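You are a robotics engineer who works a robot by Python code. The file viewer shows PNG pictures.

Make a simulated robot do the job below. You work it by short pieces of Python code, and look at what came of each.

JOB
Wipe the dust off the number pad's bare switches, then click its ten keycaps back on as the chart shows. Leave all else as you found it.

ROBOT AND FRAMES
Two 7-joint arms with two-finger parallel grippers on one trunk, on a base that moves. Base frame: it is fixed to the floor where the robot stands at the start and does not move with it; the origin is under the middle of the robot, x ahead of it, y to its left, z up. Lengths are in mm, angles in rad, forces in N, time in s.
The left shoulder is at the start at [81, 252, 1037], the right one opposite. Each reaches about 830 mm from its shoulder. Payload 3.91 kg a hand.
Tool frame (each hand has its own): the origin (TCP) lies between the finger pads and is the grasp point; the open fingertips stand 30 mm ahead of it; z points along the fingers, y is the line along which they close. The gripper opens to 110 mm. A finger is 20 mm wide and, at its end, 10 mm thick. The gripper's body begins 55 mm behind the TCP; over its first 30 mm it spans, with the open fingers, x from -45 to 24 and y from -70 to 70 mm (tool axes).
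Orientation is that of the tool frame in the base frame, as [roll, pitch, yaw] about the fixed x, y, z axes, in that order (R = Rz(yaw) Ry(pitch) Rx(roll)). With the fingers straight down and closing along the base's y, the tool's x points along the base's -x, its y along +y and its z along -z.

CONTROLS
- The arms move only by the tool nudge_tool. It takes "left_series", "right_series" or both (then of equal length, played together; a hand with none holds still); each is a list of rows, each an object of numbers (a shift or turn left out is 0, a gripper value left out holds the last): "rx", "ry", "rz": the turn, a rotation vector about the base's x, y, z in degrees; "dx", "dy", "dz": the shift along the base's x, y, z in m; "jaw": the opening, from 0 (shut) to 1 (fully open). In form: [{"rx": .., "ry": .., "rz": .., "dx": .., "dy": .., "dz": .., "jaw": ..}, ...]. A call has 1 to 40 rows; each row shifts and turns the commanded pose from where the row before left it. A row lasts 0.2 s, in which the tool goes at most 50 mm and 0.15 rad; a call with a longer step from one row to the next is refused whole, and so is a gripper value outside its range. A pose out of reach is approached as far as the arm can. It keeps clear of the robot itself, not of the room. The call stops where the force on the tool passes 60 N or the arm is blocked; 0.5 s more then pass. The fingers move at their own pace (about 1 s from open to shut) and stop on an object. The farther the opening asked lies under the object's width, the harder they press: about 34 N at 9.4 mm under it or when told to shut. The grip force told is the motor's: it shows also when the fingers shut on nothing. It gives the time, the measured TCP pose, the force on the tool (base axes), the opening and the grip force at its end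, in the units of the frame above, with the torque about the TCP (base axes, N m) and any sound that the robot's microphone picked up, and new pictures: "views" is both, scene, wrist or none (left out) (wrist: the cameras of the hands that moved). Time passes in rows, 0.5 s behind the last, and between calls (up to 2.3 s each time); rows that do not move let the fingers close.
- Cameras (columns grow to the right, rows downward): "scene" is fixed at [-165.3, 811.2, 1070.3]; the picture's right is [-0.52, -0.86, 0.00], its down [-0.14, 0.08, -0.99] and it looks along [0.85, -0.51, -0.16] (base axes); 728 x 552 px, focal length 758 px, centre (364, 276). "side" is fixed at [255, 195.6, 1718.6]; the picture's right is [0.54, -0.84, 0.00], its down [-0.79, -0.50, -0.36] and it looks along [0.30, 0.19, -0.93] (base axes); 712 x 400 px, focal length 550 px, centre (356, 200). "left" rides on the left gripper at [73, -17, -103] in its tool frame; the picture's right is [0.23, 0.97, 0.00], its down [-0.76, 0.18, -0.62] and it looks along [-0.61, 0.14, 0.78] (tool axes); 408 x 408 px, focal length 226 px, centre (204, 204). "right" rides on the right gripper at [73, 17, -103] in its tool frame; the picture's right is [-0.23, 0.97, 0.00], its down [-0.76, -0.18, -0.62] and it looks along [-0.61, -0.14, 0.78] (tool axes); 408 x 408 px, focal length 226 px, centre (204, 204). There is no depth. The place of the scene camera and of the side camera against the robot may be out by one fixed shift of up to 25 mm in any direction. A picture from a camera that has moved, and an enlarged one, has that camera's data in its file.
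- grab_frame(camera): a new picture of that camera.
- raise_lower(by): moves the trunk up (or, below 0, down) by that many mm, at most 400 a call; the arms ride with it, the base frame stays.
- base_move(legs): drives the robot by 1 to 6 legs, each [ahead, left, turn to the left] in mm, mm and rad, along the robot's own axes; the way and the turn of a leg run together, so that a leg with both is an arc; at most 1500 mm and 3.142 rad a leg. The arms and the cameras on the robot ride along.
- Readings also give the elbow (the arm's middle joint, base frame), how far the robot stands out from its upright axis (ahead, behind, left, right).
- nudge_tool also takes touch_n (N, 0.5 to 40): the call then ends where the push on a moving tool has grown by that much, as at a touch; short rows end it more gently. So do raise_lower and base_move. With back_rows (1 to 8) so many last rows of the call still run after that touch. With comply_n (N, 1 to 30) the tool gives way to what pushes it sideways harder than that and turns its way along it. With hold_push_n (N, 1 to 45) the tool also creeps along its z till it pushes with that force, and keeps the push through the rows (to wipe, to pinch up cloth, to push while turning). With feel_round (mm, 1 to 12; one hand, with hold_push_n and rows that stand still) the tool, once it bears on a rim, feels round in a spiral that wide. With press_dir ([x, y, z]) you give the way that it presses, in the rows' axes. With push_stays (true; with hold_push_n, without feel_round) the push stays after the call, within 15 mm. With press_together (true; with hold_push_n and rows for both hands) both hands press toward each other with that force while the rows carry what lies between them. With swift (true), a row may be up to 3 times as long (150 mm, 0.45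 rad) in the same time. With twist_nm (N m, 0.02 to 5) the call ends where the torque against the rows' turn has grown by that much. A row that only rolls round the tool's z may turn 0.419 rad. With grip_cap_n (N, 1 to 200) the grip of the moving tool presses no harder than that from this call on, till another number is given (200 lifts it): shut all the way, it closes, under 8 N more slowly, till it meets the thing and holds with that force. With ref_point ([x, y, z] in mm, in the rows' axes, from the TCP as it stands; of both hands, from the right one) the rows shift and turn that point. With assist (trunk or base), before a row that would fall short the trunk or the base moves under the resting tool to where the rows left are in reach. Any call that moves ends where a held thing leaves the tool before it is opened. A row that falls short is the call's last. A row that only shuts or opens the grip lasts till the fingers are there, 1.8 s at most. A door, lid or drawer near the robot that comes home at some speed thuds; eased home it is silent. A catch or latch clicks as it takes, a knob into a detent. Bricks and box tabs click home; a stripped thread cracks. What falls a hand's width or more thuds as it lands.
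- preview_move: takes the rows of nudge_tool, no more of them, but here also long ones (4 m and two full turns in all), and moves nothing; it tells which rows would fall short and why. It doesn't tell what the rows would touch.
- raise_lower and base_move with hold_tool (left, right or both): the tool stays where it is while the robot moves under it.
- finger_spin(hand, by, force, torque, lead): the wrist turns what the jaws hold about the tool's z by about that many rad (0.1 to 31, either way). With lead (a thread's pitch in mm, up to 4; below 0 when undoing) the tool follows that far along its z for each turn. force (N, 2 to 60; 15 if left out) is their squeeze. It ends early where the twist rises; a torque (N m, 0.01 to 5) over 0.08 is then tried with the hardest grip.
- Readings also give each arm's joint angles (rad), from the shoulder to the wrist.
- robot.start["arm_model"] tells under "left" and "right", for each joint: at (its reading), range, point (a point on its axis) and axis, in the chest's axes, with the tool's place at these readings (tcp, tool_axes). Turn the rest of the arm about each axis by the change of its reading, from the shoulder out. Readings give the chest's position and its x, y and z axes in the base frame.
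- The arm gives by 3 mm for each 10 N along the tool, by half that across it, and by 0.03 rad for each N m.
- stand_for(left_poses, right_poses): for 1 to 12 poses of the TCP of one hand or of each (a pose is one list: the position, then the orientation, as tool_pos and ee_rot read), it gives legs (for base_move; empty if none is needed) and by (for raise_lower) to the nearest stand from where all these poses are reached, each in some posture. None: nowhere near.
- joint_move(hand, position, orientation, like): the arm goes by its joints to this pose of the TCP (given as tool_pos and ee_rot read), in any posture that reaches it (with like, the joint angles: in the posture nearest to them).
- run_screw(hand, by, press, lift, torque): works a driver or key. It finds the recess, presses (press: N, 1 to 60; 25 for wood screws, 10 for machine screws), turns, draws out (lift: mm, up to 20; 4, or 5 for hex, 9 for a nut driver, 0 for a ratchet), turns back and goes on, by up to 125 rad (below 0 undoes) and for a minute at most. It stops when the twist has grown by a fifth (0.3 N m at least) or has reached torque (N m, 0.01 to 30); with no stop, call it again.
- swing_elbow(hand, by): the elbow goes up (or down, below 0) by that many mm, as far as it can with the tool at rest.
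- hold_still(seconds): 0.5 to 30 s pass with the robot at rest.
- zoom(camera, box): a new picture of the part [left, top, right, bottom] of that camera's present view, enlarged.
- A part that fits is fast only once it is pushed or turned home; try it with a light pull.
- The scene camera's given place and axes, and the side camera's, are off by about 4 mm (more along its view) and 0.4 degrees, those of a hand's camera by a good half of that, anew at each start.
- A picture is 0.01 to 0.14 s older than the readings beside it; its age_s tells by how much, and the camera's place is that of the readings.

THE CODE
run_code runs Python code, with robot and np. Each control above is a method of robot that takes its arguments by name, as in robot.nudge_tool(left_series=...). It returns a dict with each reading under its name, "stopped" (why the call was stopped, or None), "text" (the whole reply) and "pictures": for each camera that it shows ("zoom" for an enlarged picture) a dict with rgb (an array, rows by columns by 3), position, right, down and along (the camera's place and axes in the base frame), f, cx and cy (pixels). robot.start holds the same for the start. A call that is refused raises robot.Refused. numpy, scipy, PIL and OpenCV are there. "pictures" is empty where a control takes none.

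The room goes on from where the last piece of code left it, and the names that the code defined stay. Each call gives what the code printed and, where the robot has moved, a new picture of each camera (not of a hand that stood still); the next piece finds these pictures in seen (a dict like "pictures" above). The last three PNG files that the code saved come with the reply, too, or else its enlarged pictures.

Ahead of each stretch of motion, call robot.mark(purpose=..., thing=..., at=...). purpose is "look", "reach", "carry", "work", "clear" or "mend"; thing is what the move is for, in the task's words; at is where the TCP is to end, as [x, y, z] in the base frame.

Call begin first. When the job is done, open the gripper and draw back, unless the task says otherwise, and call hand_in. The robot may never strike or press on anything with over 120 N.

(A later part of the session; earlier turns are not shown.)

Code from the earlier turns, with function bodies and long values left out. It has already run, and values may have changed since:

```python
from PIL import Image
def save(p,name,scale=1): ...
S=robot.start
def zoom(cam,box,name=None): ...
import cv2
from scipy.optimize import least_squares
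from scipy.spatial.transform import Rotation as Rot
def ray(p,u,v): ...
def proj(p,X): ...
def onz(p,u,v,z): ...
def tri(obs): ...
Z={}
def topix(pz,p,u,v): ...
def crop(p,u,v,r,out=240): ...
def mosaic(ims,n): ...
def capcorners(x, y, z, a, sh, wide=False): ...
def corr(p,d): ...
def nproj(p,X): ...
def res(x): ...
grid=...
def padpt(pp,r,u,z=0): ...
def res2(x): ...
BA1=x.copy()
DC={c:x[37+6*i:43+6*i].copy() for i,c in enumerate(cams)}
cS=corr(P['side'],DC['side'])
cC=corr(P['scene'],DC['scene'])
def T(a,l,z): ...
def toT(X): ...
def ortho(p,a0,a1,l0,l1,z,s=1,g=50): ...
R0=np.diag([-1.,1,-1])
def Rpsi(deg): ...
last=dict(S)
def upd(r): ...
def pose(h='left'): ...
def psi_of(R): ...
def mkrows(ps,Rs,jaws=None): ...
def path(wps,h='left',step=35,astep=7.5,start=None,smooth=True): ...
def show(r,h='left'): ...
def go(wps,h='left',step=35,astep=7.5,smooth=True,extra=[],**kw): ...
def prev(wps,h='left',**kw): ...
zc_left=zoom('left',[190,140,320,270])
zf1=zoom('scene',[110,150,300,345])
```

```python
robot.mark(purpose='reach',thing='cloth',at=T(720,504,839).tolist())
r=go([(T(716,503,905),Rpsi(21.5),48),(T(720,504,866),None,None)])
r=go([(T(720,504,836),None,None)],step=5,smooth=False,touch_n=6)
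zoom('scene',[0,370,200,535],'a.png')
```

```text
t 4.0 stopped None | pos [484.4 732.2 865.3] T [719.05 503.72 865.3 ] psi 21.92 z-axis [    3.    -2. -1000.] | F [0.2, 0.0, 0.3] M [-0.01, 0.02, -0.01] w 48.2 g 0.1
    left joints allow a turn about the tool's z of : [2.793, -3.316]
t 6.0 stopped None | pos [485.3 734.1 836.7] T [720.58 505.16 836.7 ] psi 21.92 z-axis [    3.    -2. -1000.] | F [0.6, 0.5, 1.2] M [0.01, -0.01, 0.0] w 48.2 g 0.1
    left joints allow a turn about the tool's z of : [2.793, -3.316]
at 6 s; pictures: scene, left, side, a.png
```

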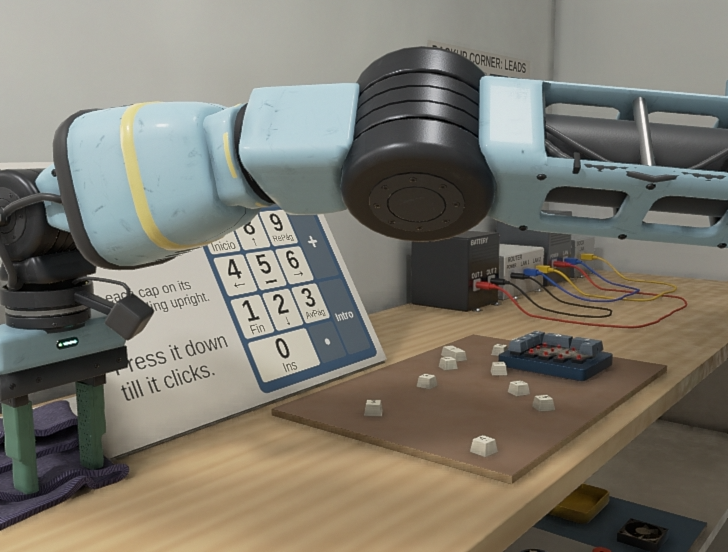

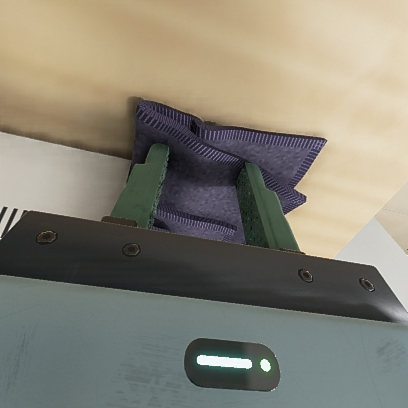

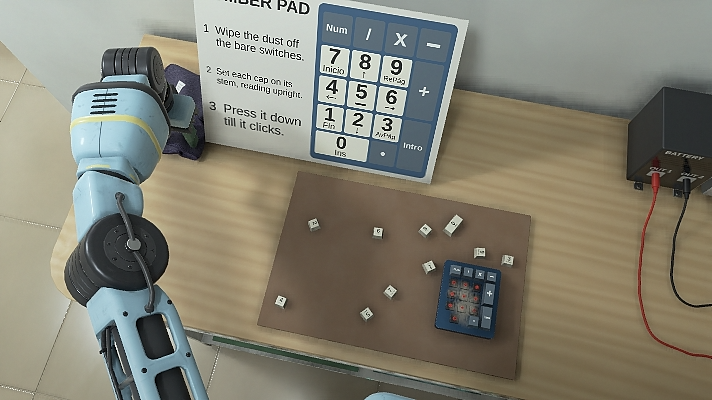

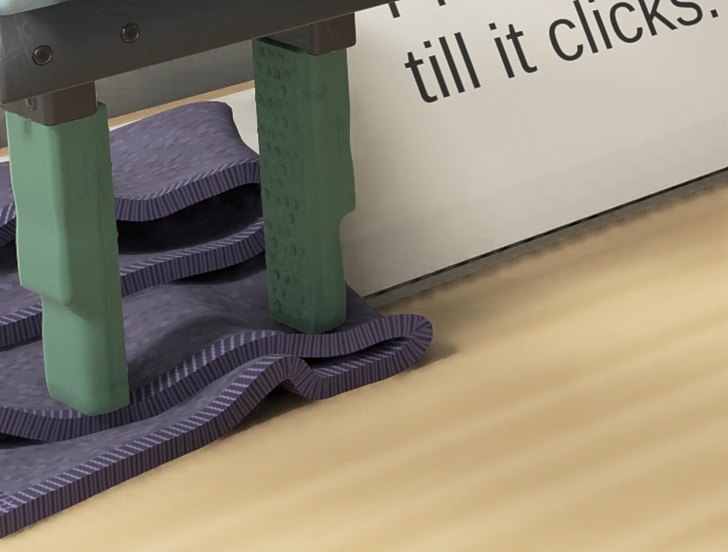

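```python
r=upd(robot.nudge_tool(left_series=[{},{},{},{'jaw':0},{}],hold_push_n=4));show(r)
zoom('scene',[0,370,200,535],'a.png');save(zoom('left',[110,70,340,260]),'b.png',2)
```

```text
t 8.1 stopped None | pos [485.6 733.7 836.4] T [720.71 504.67 836.4 ] psi 21.92 z-axis [    3.     7. -1000.] | F [-0.6, 0.4, 5.8] M [0.04, 0.01, 0.03] w 8.7 g 26.5
    left_mean force : [-0.09, 0.3, 4.03]
    right_mean force : [-0.09, 0.02, 0.05]
    left joints allow a turn about the tool's z of : [2.793, -3.316]
at 8 s; pictures: scene, left, side, a.png, b.png
```

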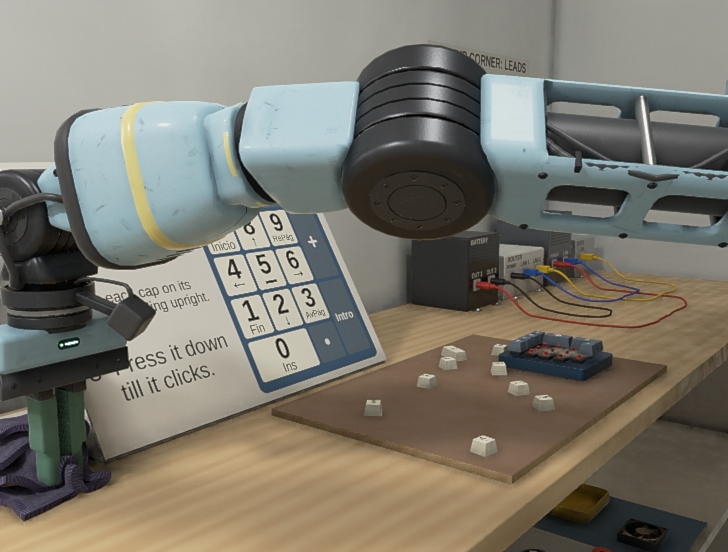

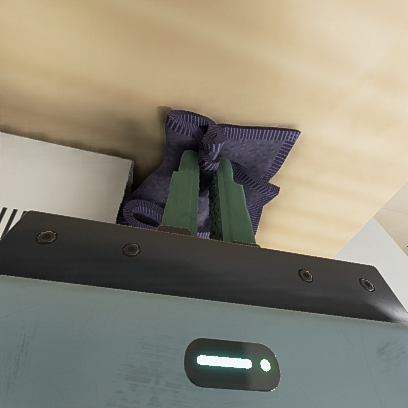

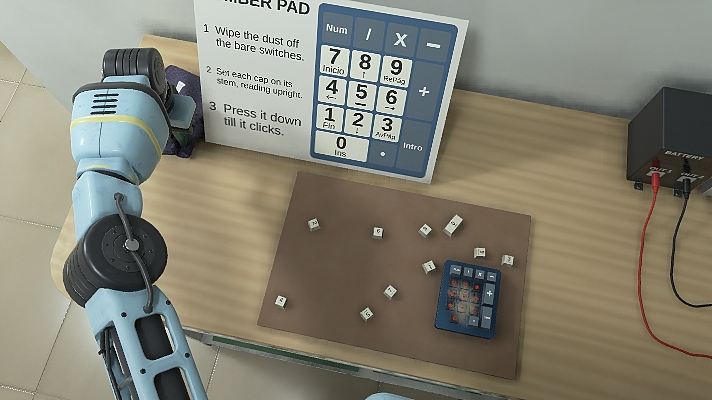

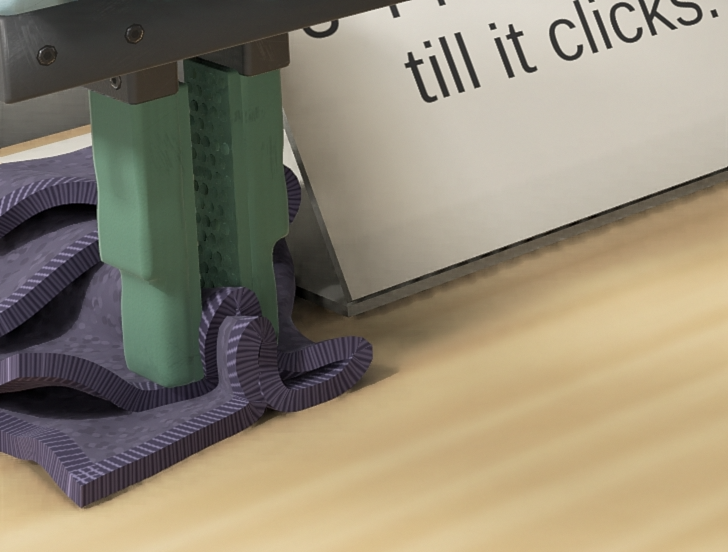

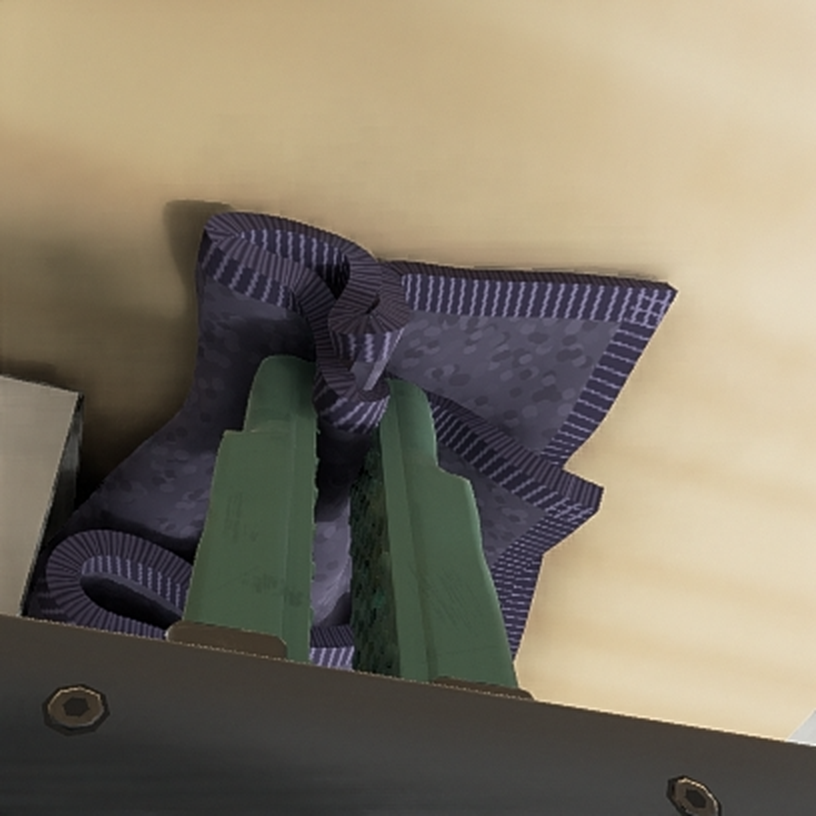

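```python
robot.mark(purpose='carry',thing='cloth',at=T(520,-45,870).tolist())
r=go([(T(690,508,890),None,None),(T(590,470,1010),Rpsi(0),None),(T(540,400,1050),Rpsi(-20),None)],step=28)
```

```text
t 11.4 stopped None | pos [ 357.1  568.7 1047.9] T [ 540.68  398.25 1047.9 ] psi -20.09 z-axis [   -2.    -1. -1000.] | F [-0.2, 0.1, 0.0] M [0.01, -0.01, 0.11] w 8.4 g 24.9
    left joints allow a turn about the tool's z of : [2.793, -3.665]
at 11 s; pictures: scene, left, side
```

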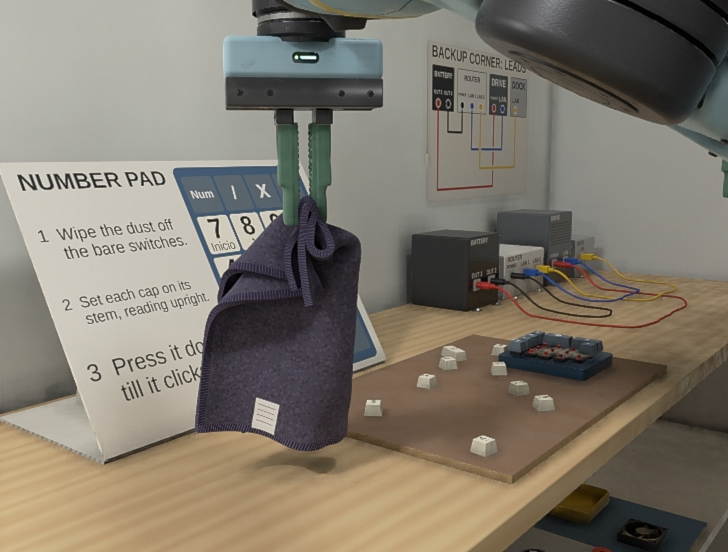

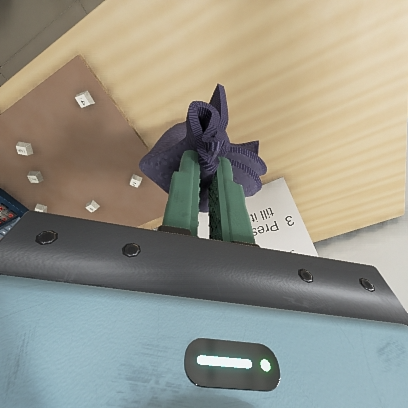

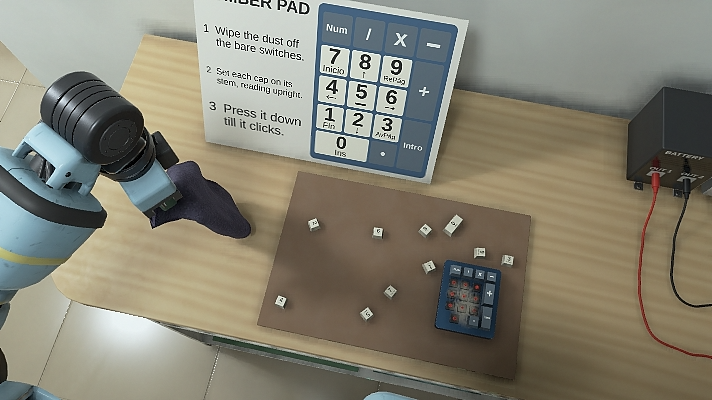

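```python
print(toT(tri([(cS,245,235),(cC,335,445)])[0]))
rowsL=path([(T(410,170,1070),Rpsi(-100),None),(T(372,-45,985),Rpsi(-159.2),None),(T(385,-45,935),None,None),(T(490,-45,915),None,None)],step=30)
rowsR=path([(np.array([330,-230,1051.]),None,None)],h='right',step=30)
rowsR+= [{}]*(len(rowsL)-len(rowsR))
print(len(rowsL),robot.preview_move(left_series=rowsL,right_series=rowsR)['text'])
dust0=zoom('side',[410,264,530,331])
```

```text
[563.71 333.59 818.17]
25 left hand would fall short: row 20 (row 20: joint 2 at its end (1 is at the shoulder); short by 17.0 mm and 0.017 rad; another posture of the arm reaches the last pose; with assist the robot looks for a place from which the rows are in reach)
at 14 s; pictures: scene, side, 068_zoom.png
```

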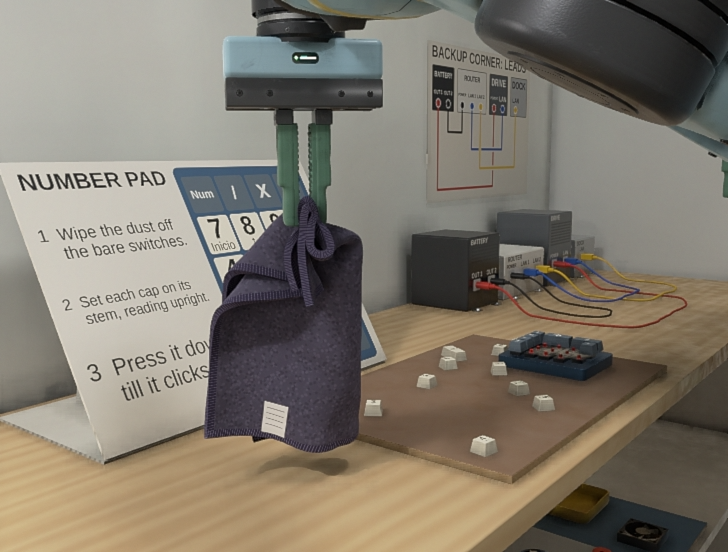

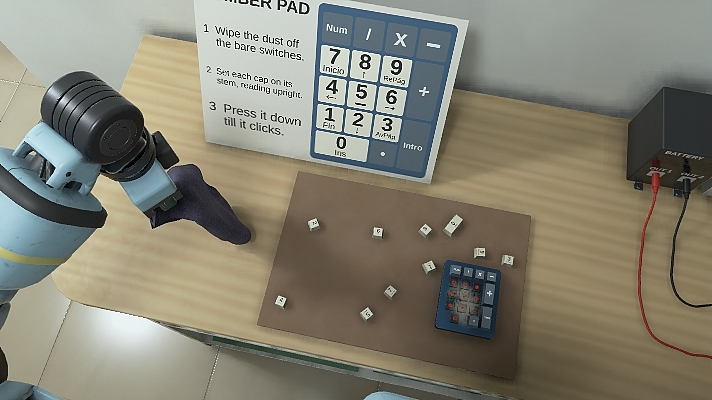

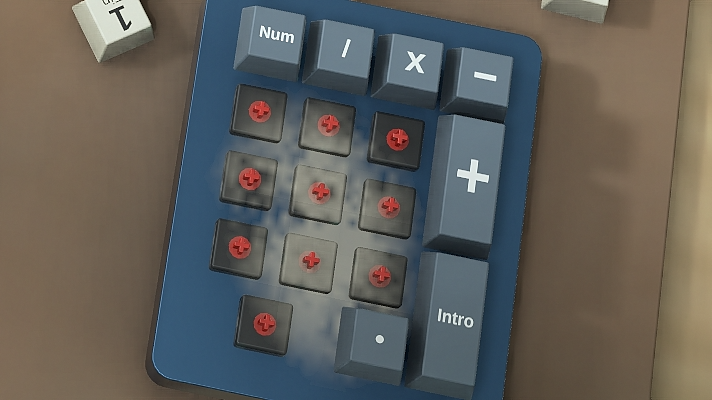

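```python
W=[(T(430,170,1075),Rpsi(-100),None),(T(392,-45,1010),Rpsi(-159.2),None),(T(410,-45,950),None,None),(T(490,-45,915),None,None)]
rowsL=path(W+[(T(485,-45,865),None,None),(T(550,-60,865),None,None)],step=30)
rowsR=path([(np.array([330,-230,1051.]),None,None)],h='right',step=30)
print(len(rowsL),robot.preview_move(left_series=rowsL,right_series=rowsR+[{}]*(len(rowsL)-len(rowsR)))['text'])
```

```text
29 every row is in reach
at 17 s; pictures: scene, side
```

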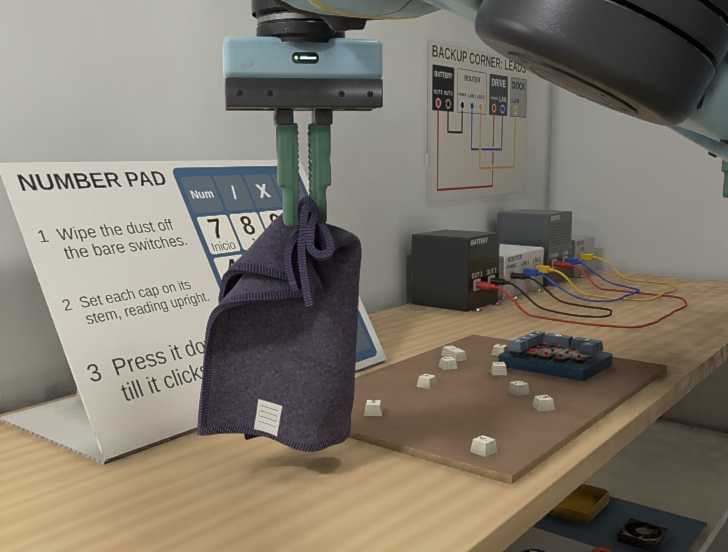

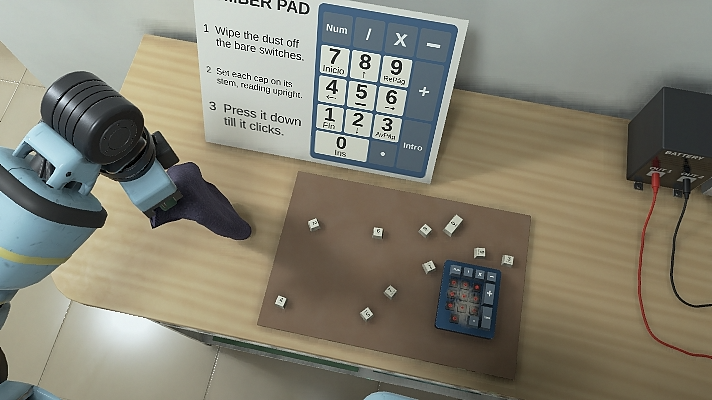

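```python
W=[(T(500,345,1085),Rpsi(-40),None),(T(425,170,1085),Rpsi(-100),None),(T(392,-45,1015),Rpsi(-159.2),None),(T(410,-45,950),None,None),(T(500,-45,915),None,None)]
rowsL=path(W,step=28)
rowsR=path([(np.array([330,-230,1051.]),None,None)],h='right',step=25)
robot.mark(purpose='carry',thing='cloth',at=T(500,-45,915).tolist())
r=upd(robot.nudge_tool(left_series=rowsL,right_series=rowsR+[{}]*(len(rowsL)-len(rowsR))));show(r)
save(zoom('scene',[460,250,700,450]),'a.png',1.5)
```

```text
t 22.7 stopped None | pos [481.6 140.7 916.6] T [499.66 -45.6  916.6 ] psi -159.37 z-axis [    5.    -1. -1000.] | F [0.2, -0.1, -0.5] M [-0.01, 0.0, 0.14] w 8.3 g 24.5
    left joints allow a turn about the tool's z of : [1.396, -4.538]
    right joints allow a turn about the tool's z of : [4.712, -1.396]
at 23 s; pictures: scene, right, left, side, a.png
```

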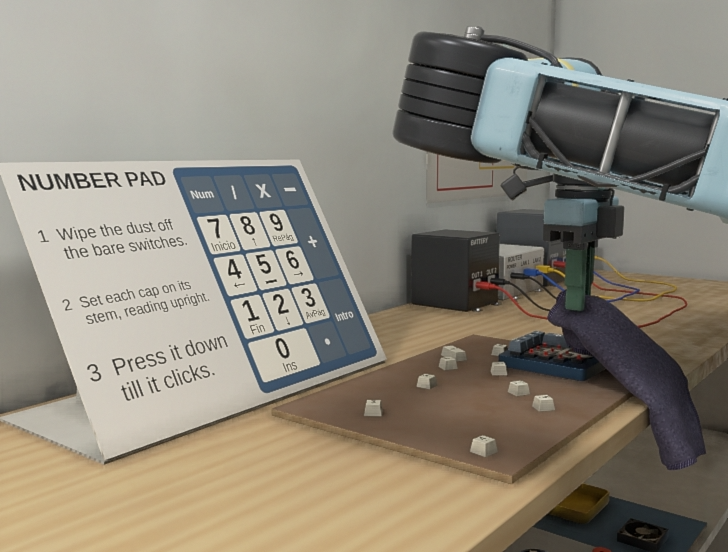

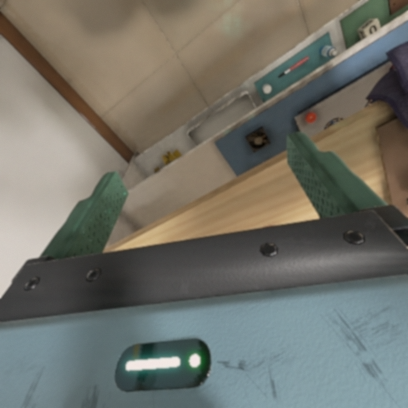

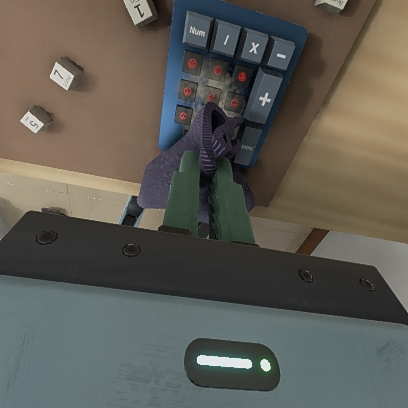

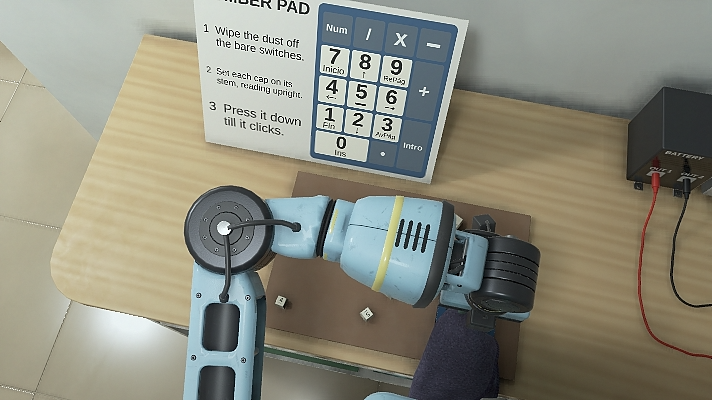

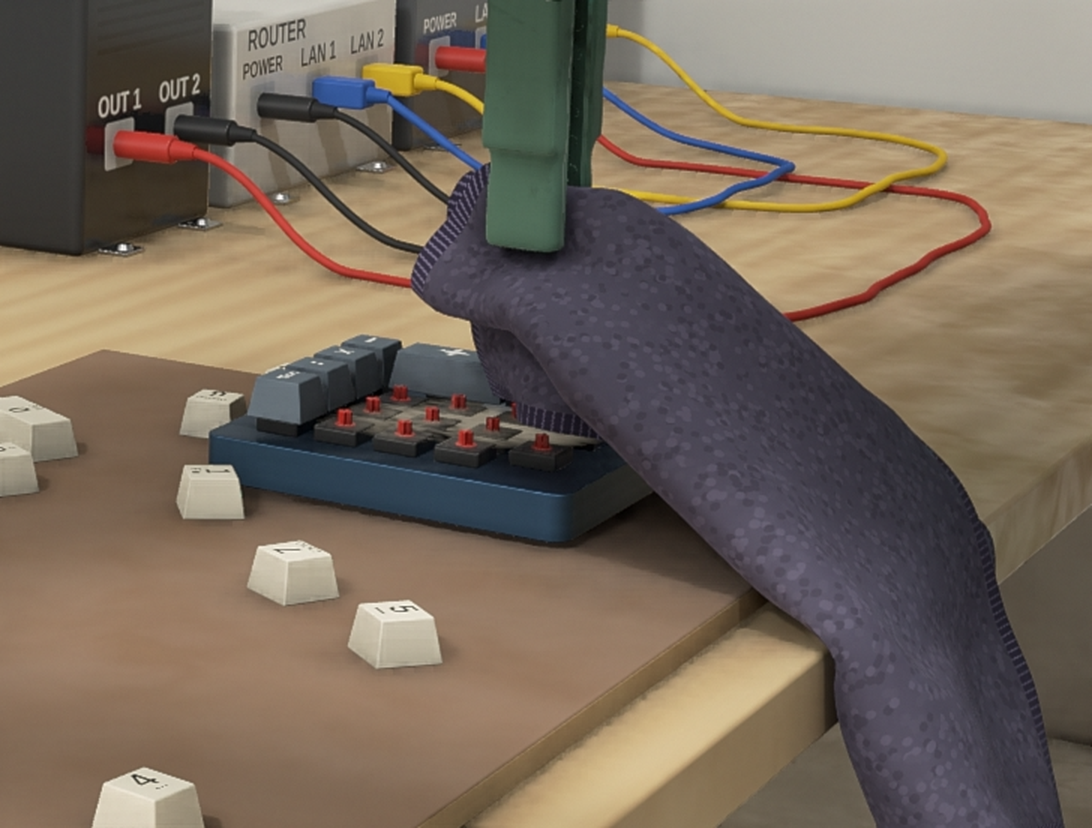

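```python
zw0=zoom('left',[140,0,320,180]);save(zw0,'a.png',3);posew0=pose()
PP=BA1[61:].copy()
robot.mark(purpose='work',thing="number pad's bare switches",at=padpt(PP,0,0,868).tolist())
r=go([(padpt(PP,-1,0,892),Rpsi(-159.2),None)],step=15)
r=go([(padpt(PP,-1,0,862),None,None)],step=4,smooth=False,touch_n=5)
save(zoom('scene',[470,280,670,430]),'b.png',1.5)
```

```text
t 24.4 stopped None | pos [507.1 154.3 891.5] T [528.37 -42.29 891.5 ] psi -159.20 z-axis [    2.     4. -1000.] | F [-0.3, -0.2, -0.5] M [0.0, 0.02, 0.12] w 8.3 g 24.5
    left joints allow a turn about the tool's z of : [1.396, -4.538]
t 26.5 stopped stopped in row 8 (left hand): the force on the tool changed by as much as was asked; the commanded pose now lies on the row's line, as far along as the tool got | pos [506.7 153.6 872.4] T [527.74 -42.79 872.4 ] psi -159.20 z-axis [    4.     3. -1000.] | F [0.6, 0.6, 3.3] M [-0.02, -0.03, 0.08] w 8.3 g 24.5
    left joints allow a turn about the tool's z of : [1.396, -4.538]
    stopped in row 8 (left hand) : the force on the tool changed by as much as was asked; the commanded pose now lies on the row's line, as far along as the tool got
at 27 s; pictures: scene, left, side, a.png, b.png
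```

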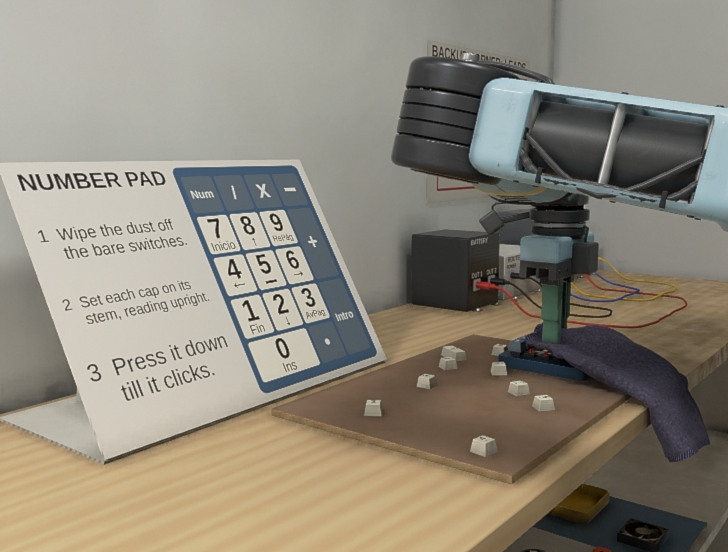

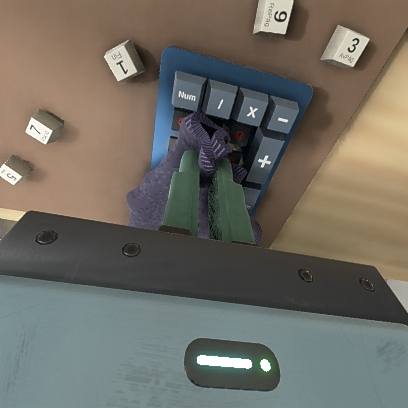

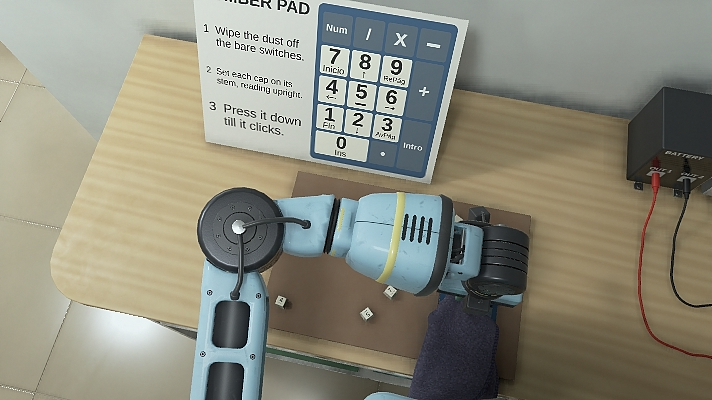

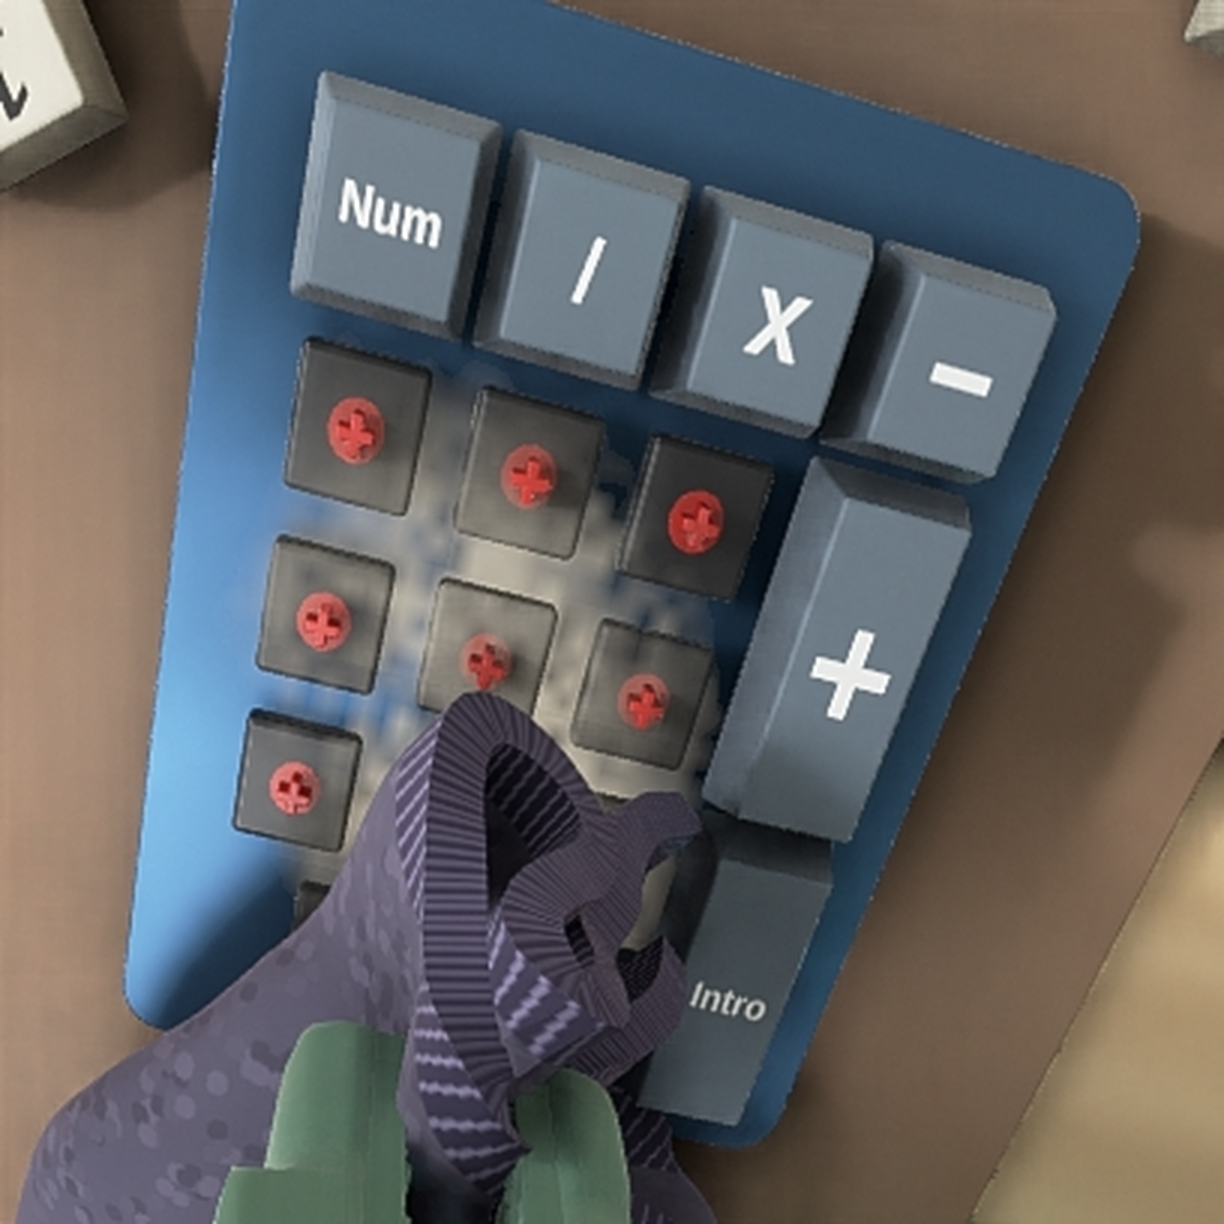

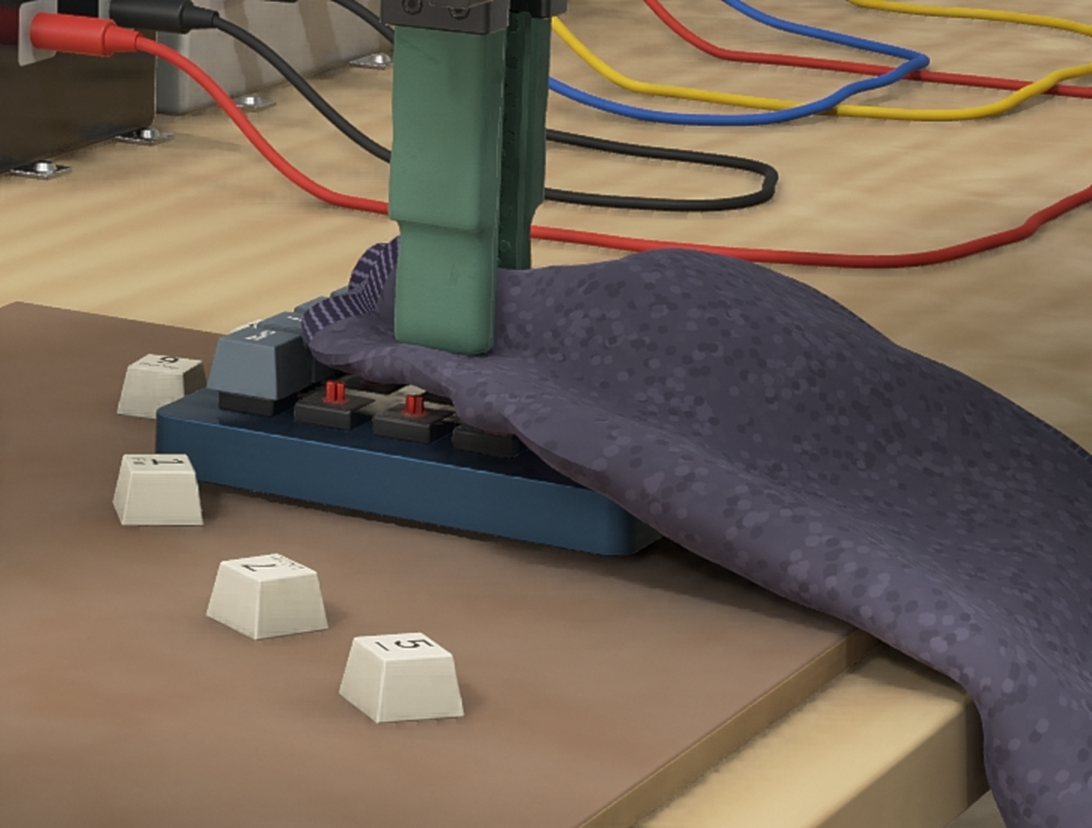

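```python
def topad(X,pp=None):
    pp=PP if pp is None else pp
    d=np.asarray(X)[:2]-pp[:2];a=pp[2]
    return np.array([d[0]*np.sin(a)-d[1]*np.cos(a),d[0]*np.cos(a)+d[1]*np.sin(a)])
def wipe(pts,n=5,step=8):
    z=pose()[0][2]
    r=go([(padpt(PP,a,b,z),None,None) for a,b in pts],step=step,hold_push_n=n,smooth=False)
    print('pad coords',topad(pose()[0]));return r
robot.mark(purpose='work',thing="number pad's bare switches",at=padpt(PP,-6,-36,871).tolist())
wipe([(0,12),(0,-14),(-6,-36)])
save(zoom('left',[110,0,330,220]),'a.png',2.5);save(zoom('scene',[470,280,670,430]),'b.png',1.5)
```

```text
t 28.6 stopped None | pos [472.  144.6 870.2] T [492.15 -38.45 870.2 ] psi -159.26 z-axis [    3.     7. -1000.] | F [1.4, 1.4, 4.3] M [0.03, 0.0, 0.06] w 8.3 g 24.6
    left joints allow a turn about the tool's z of : [1.396, -4.538]
pad coords [ -6.12 -35.66]
at 29 s; pictures: scene, left, side, a.png, b.png
```

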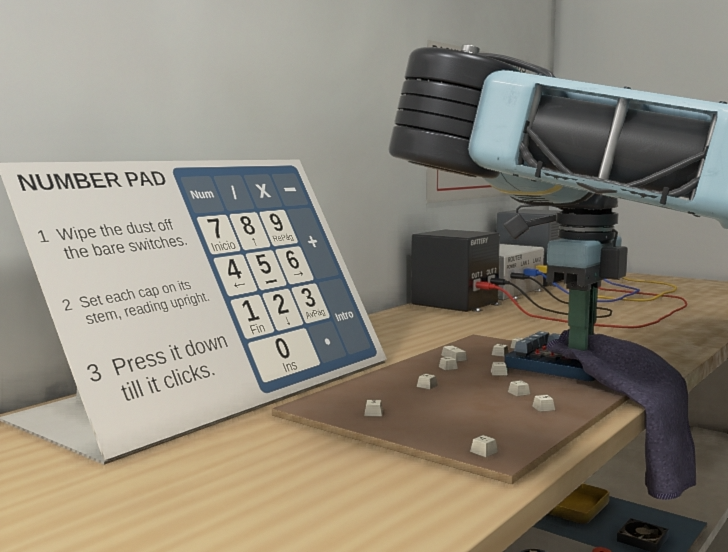

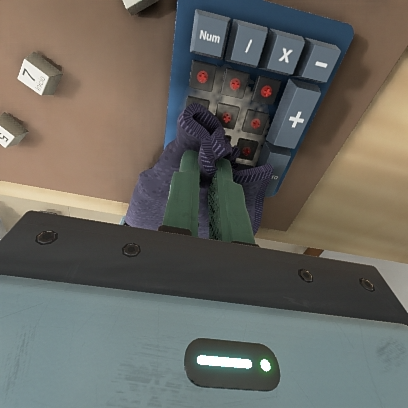

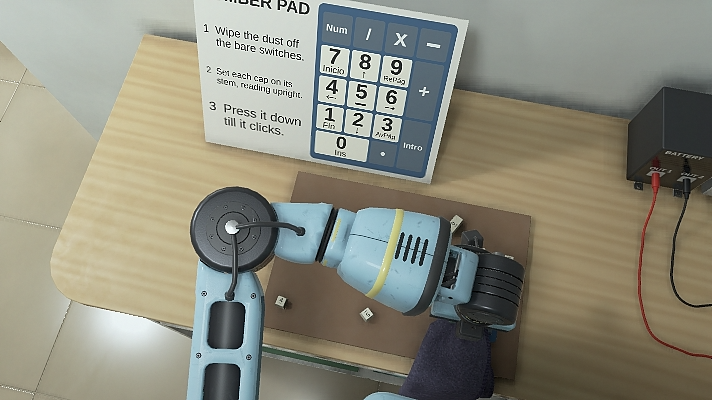

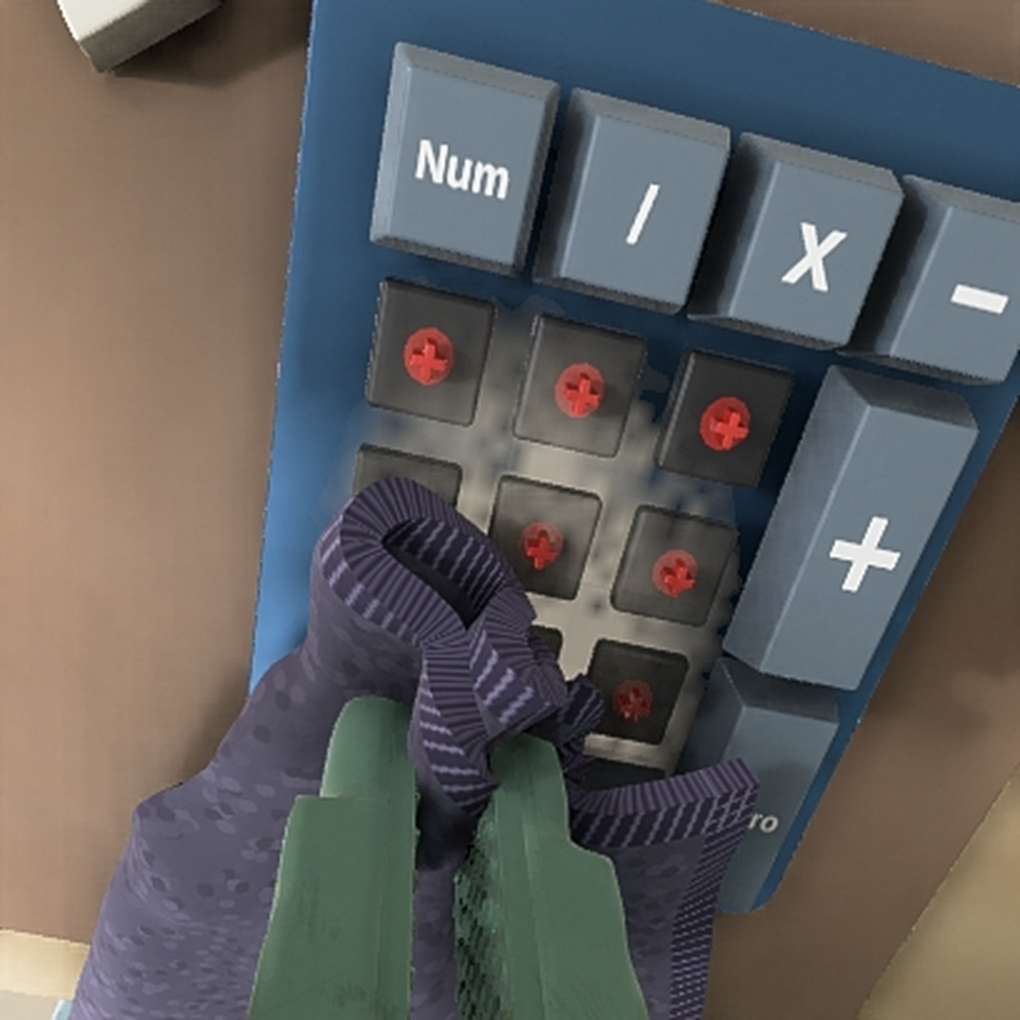

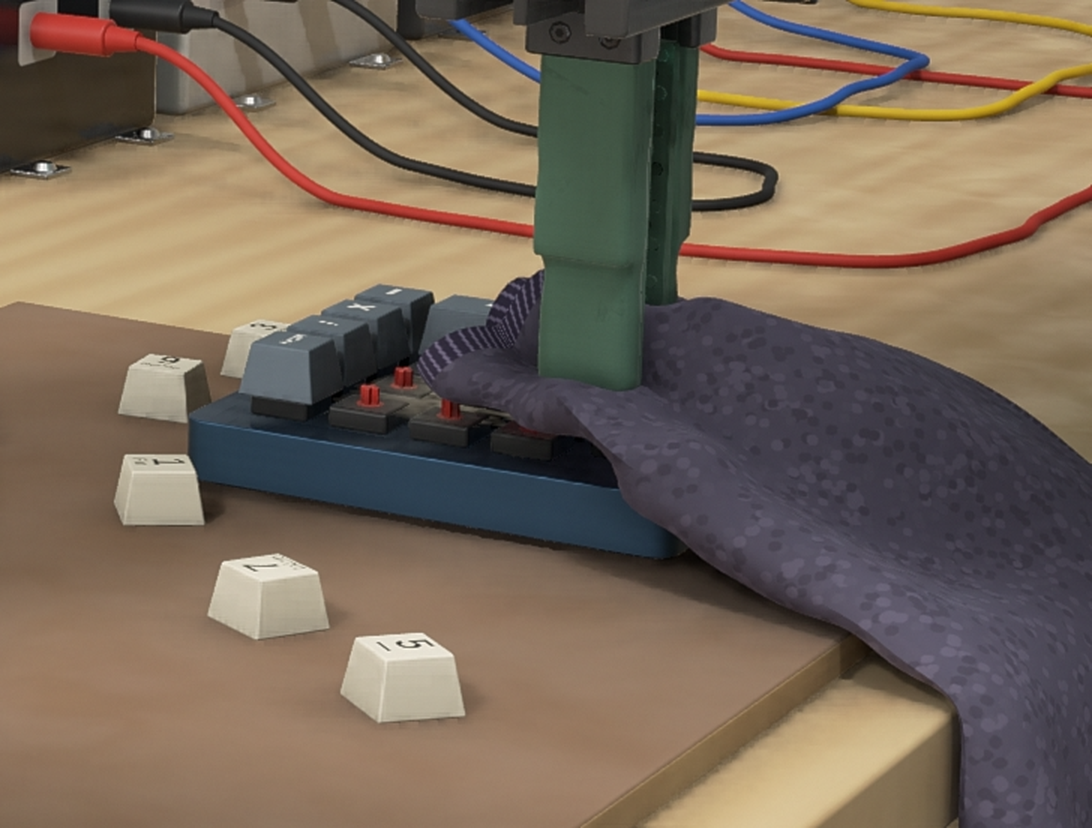

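```python
from scipy import ndimage as ndi
zw1=zoom('left',[150,0,360,210]);posew1=pose()
SH=np.array([14,14,17.8,11.5,0,0])
def edgefit(segfun,x0,pics,rng=(6,3,2),prior=None,ns=8,ret=False):
    """segfun(x)-> list per pic of (cam, segments[n,2,3]); searches edges along normals (range in mm)"""
    x=np.array(x0,float)
    G=[ndi.gaussian_filter(p['rgb'].astype(float),(0.8,0.8,0)) for p in pics]
    ts=np.linspace(0.15,0.85,ns)
    def pts(x):
        out=[]
        for cam,sg in segfun(x):
            X=sg[:,0,None,:]+(sg[:,1]-sg[:,0])[:,None,:]*ts[None,:,None]
            uv=proj(cam,X);d=proj(cam,sg[:,1])-proj(cam,sg[:,0]);d/=np.linalg.norm(d,axis=1)[:,None]
            n=np.repeat(np.stack([-d[:,1],d[:,0]],1)[:,None,:],ns,1)
            sc=cam['f']/((X-cam['position'])@cam['along'])
            out.append((uv.reshape(-1,2),n.reshape(-1,2),sc.ravel()))
        return out
    for rg in rng:
        tg=[]
        for g,(uv,n,sc) in zip(G,pts(x)):
            s=np.linspace(-rg,rg,41)[None,:]*sc[:,None]
            def samp(o):
                q=uv[:,None,:]+n[:,None,:]*(s+o)[...,None]-0.5
                return np.stack([ndi.map_coordinates(g[...,c],[q[...,1],q[...,0]],order=1,mode='nearest') for c in range(3)],-1)
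            gr=np.linalg.norm(samp(0.8)-samp(-0.8),axis=-1)
            gw=gr*np.exp(-0.5*np.linspace(-1.2,1.2,41)**2)
            i=gw.argmax(1);k=np.arange(len(i))
            ok=(gr[k,i]>6)&(i>0)&(i<40)&(uv[:,0]>2)&(uv[:,1]>2)&(uv[:,0]<g.shape[1]-2)&(uv[:,1]<g.shape[0]-2)
            tg.append((uv+n*s[k,i][:,None],n,sc,ok))
        def rr(x):
            r=[(((uv-t)*n).sum(1)/sc)[ok]/0.1 for (uv,_,_),(t,n,sc,ok) in zip(pts(x),tg)]
            if prior is not None: r.append(prior(x))
            return np.concatenate(r)
        s_=least_squares(rr,x,loss='cauchy',f_scale=max(1,rg*2),x_scale='jac');x=s_.x
    return (x,np.median(np.abs(s_.fun))*0.1,tg) if ret else (x,np.median(np.abs(s_.fun))*0.1)
def loop(c): return [(c[i],c[(i+1)%4]) for i in range(4)]
def padsegs(pp,ztop,caps=('Num','/','X','-'),hous=()):
    sg=[]
    for k in caps:
        X=padpt(pp,grid[k][0]*19.05,grid[k][1]*19.05)
        sg+=loop(capcorners(X[0],X[1],ztop-SH[3],pp[2],SH,k=='0')[:4])
    X=padpt(pp,38.1,9.525);sg+=loop(capcorners(X[0],X[1],ztop-SH[3],pp[2]+np.pi/2,SH,True)[:4])
    for k in hous:
        sg+=loop([padpt(pp,grid[k][0]*19.05+i*7,grid[k][1]*19.05+j*7,ztop-12.4) for i,j in[(-1,1),(1,1),(1,-1),(-1,-1)]])
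    return np.array(sg)
def draw(p,cam,sg,s=2.5,pts=()):
    im=cv2.resize(np.ascontiguousarray(p['rgb']).astype('uint8'),None,fx=s,fy=s,interpolation=cv2.INTER_CUBIC)
    for a,b in sg:
        A=((proj(cam,a)*s-.5)*16).astype(int);B=((proj(cam,b)*s-.5)*16).astype(int)
        cv2.line(im,tuple(A.tolist()),tuple(B.tolist()),(255,255,0),1,cv2.LINE_AA,4)
    for X in pts:
        A=(proj(cam,X)*s-.5).round().astype(int);cv2.drawMarker(im,tuple(A.tolist()),(0,255,0),0,9,1)
    return im
def padortho(p,cam,pp,z,s=6):
    uu,rr=np.meshgrid(np.arange(50,-58,-1/s),np.arange(-38,50,1/s),indexing='ij')
    a=pp[2];X=np.stack([pp[0]+uu*np.cos(a)+rr*np.sin(a),pp[1]+uu*np.sin(a)-rr*np.cos(a),uu*0+z],-1)
    uv=(proj(cam,X)-.5).astype('float32')
    return cv2.remap(np.ascontiguousarray(p['rgb']).astype('uint8'),uv[...,0],uv[...,1],cv2.INTER_CUBIC)
def init2(p,s7,s9,z=832):
    A=onz(p,*s7,z);B=onz(p,*s9,z);d=B-A;a=np.arctan2(d[1],d[0])+np.pi/2
    c=(A+B)/2-19.05*np.array([np.cos(a),np.sin(a),0]);return np.array([c[0],c[1],a,840])
ims=[];ov=[]
for p,i0 in[(zw0,init2(zw0,(354/3,434/3),(699/3,526/3))),(zw1,None)]:
    if i0 is None:
        pz=dict(zw1);k=zw1['f']/226.3
        f=lambda u,v:(zw1['cx']+(110+u*220/1020-204)*k,zw1['cy']+(v*220/1020-204)*k)
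        i0=init2(zw1,f(429,361),f(728,430))
    xx,e=edgefit(lambda x:[(p,padsegs(x,x[3]))],i0,[p],rng=(1.2,0.8,0.5))
    print(i0,xx,np.degrees(xx[2]),e);ims.append(padortho(p,p,xx,xx[3]-12.4));ov.append(draw(p,p,padsegs(xx,xx[3],hous='789456'),2))
ims.append(padortho(dust0,corr(dust0,DC['side']),PP,827.7))
Image.fromarray(np.hstack(ims)).save('a.png');Image.fromarray(np.hstack(ov)).save('b.png')
```

```text
[509.56 152.66   0.36 840.  ] [509.44 152.47   0.36 840.01] 20.7428233717537 0.05201859735891709
[502.79 148.41   0.39 840.  ] [502.79 148.07   0.4  839.86] 22.6333020636267 0.0542082434018498
at 29 s; pictures: a.png, b.png
```

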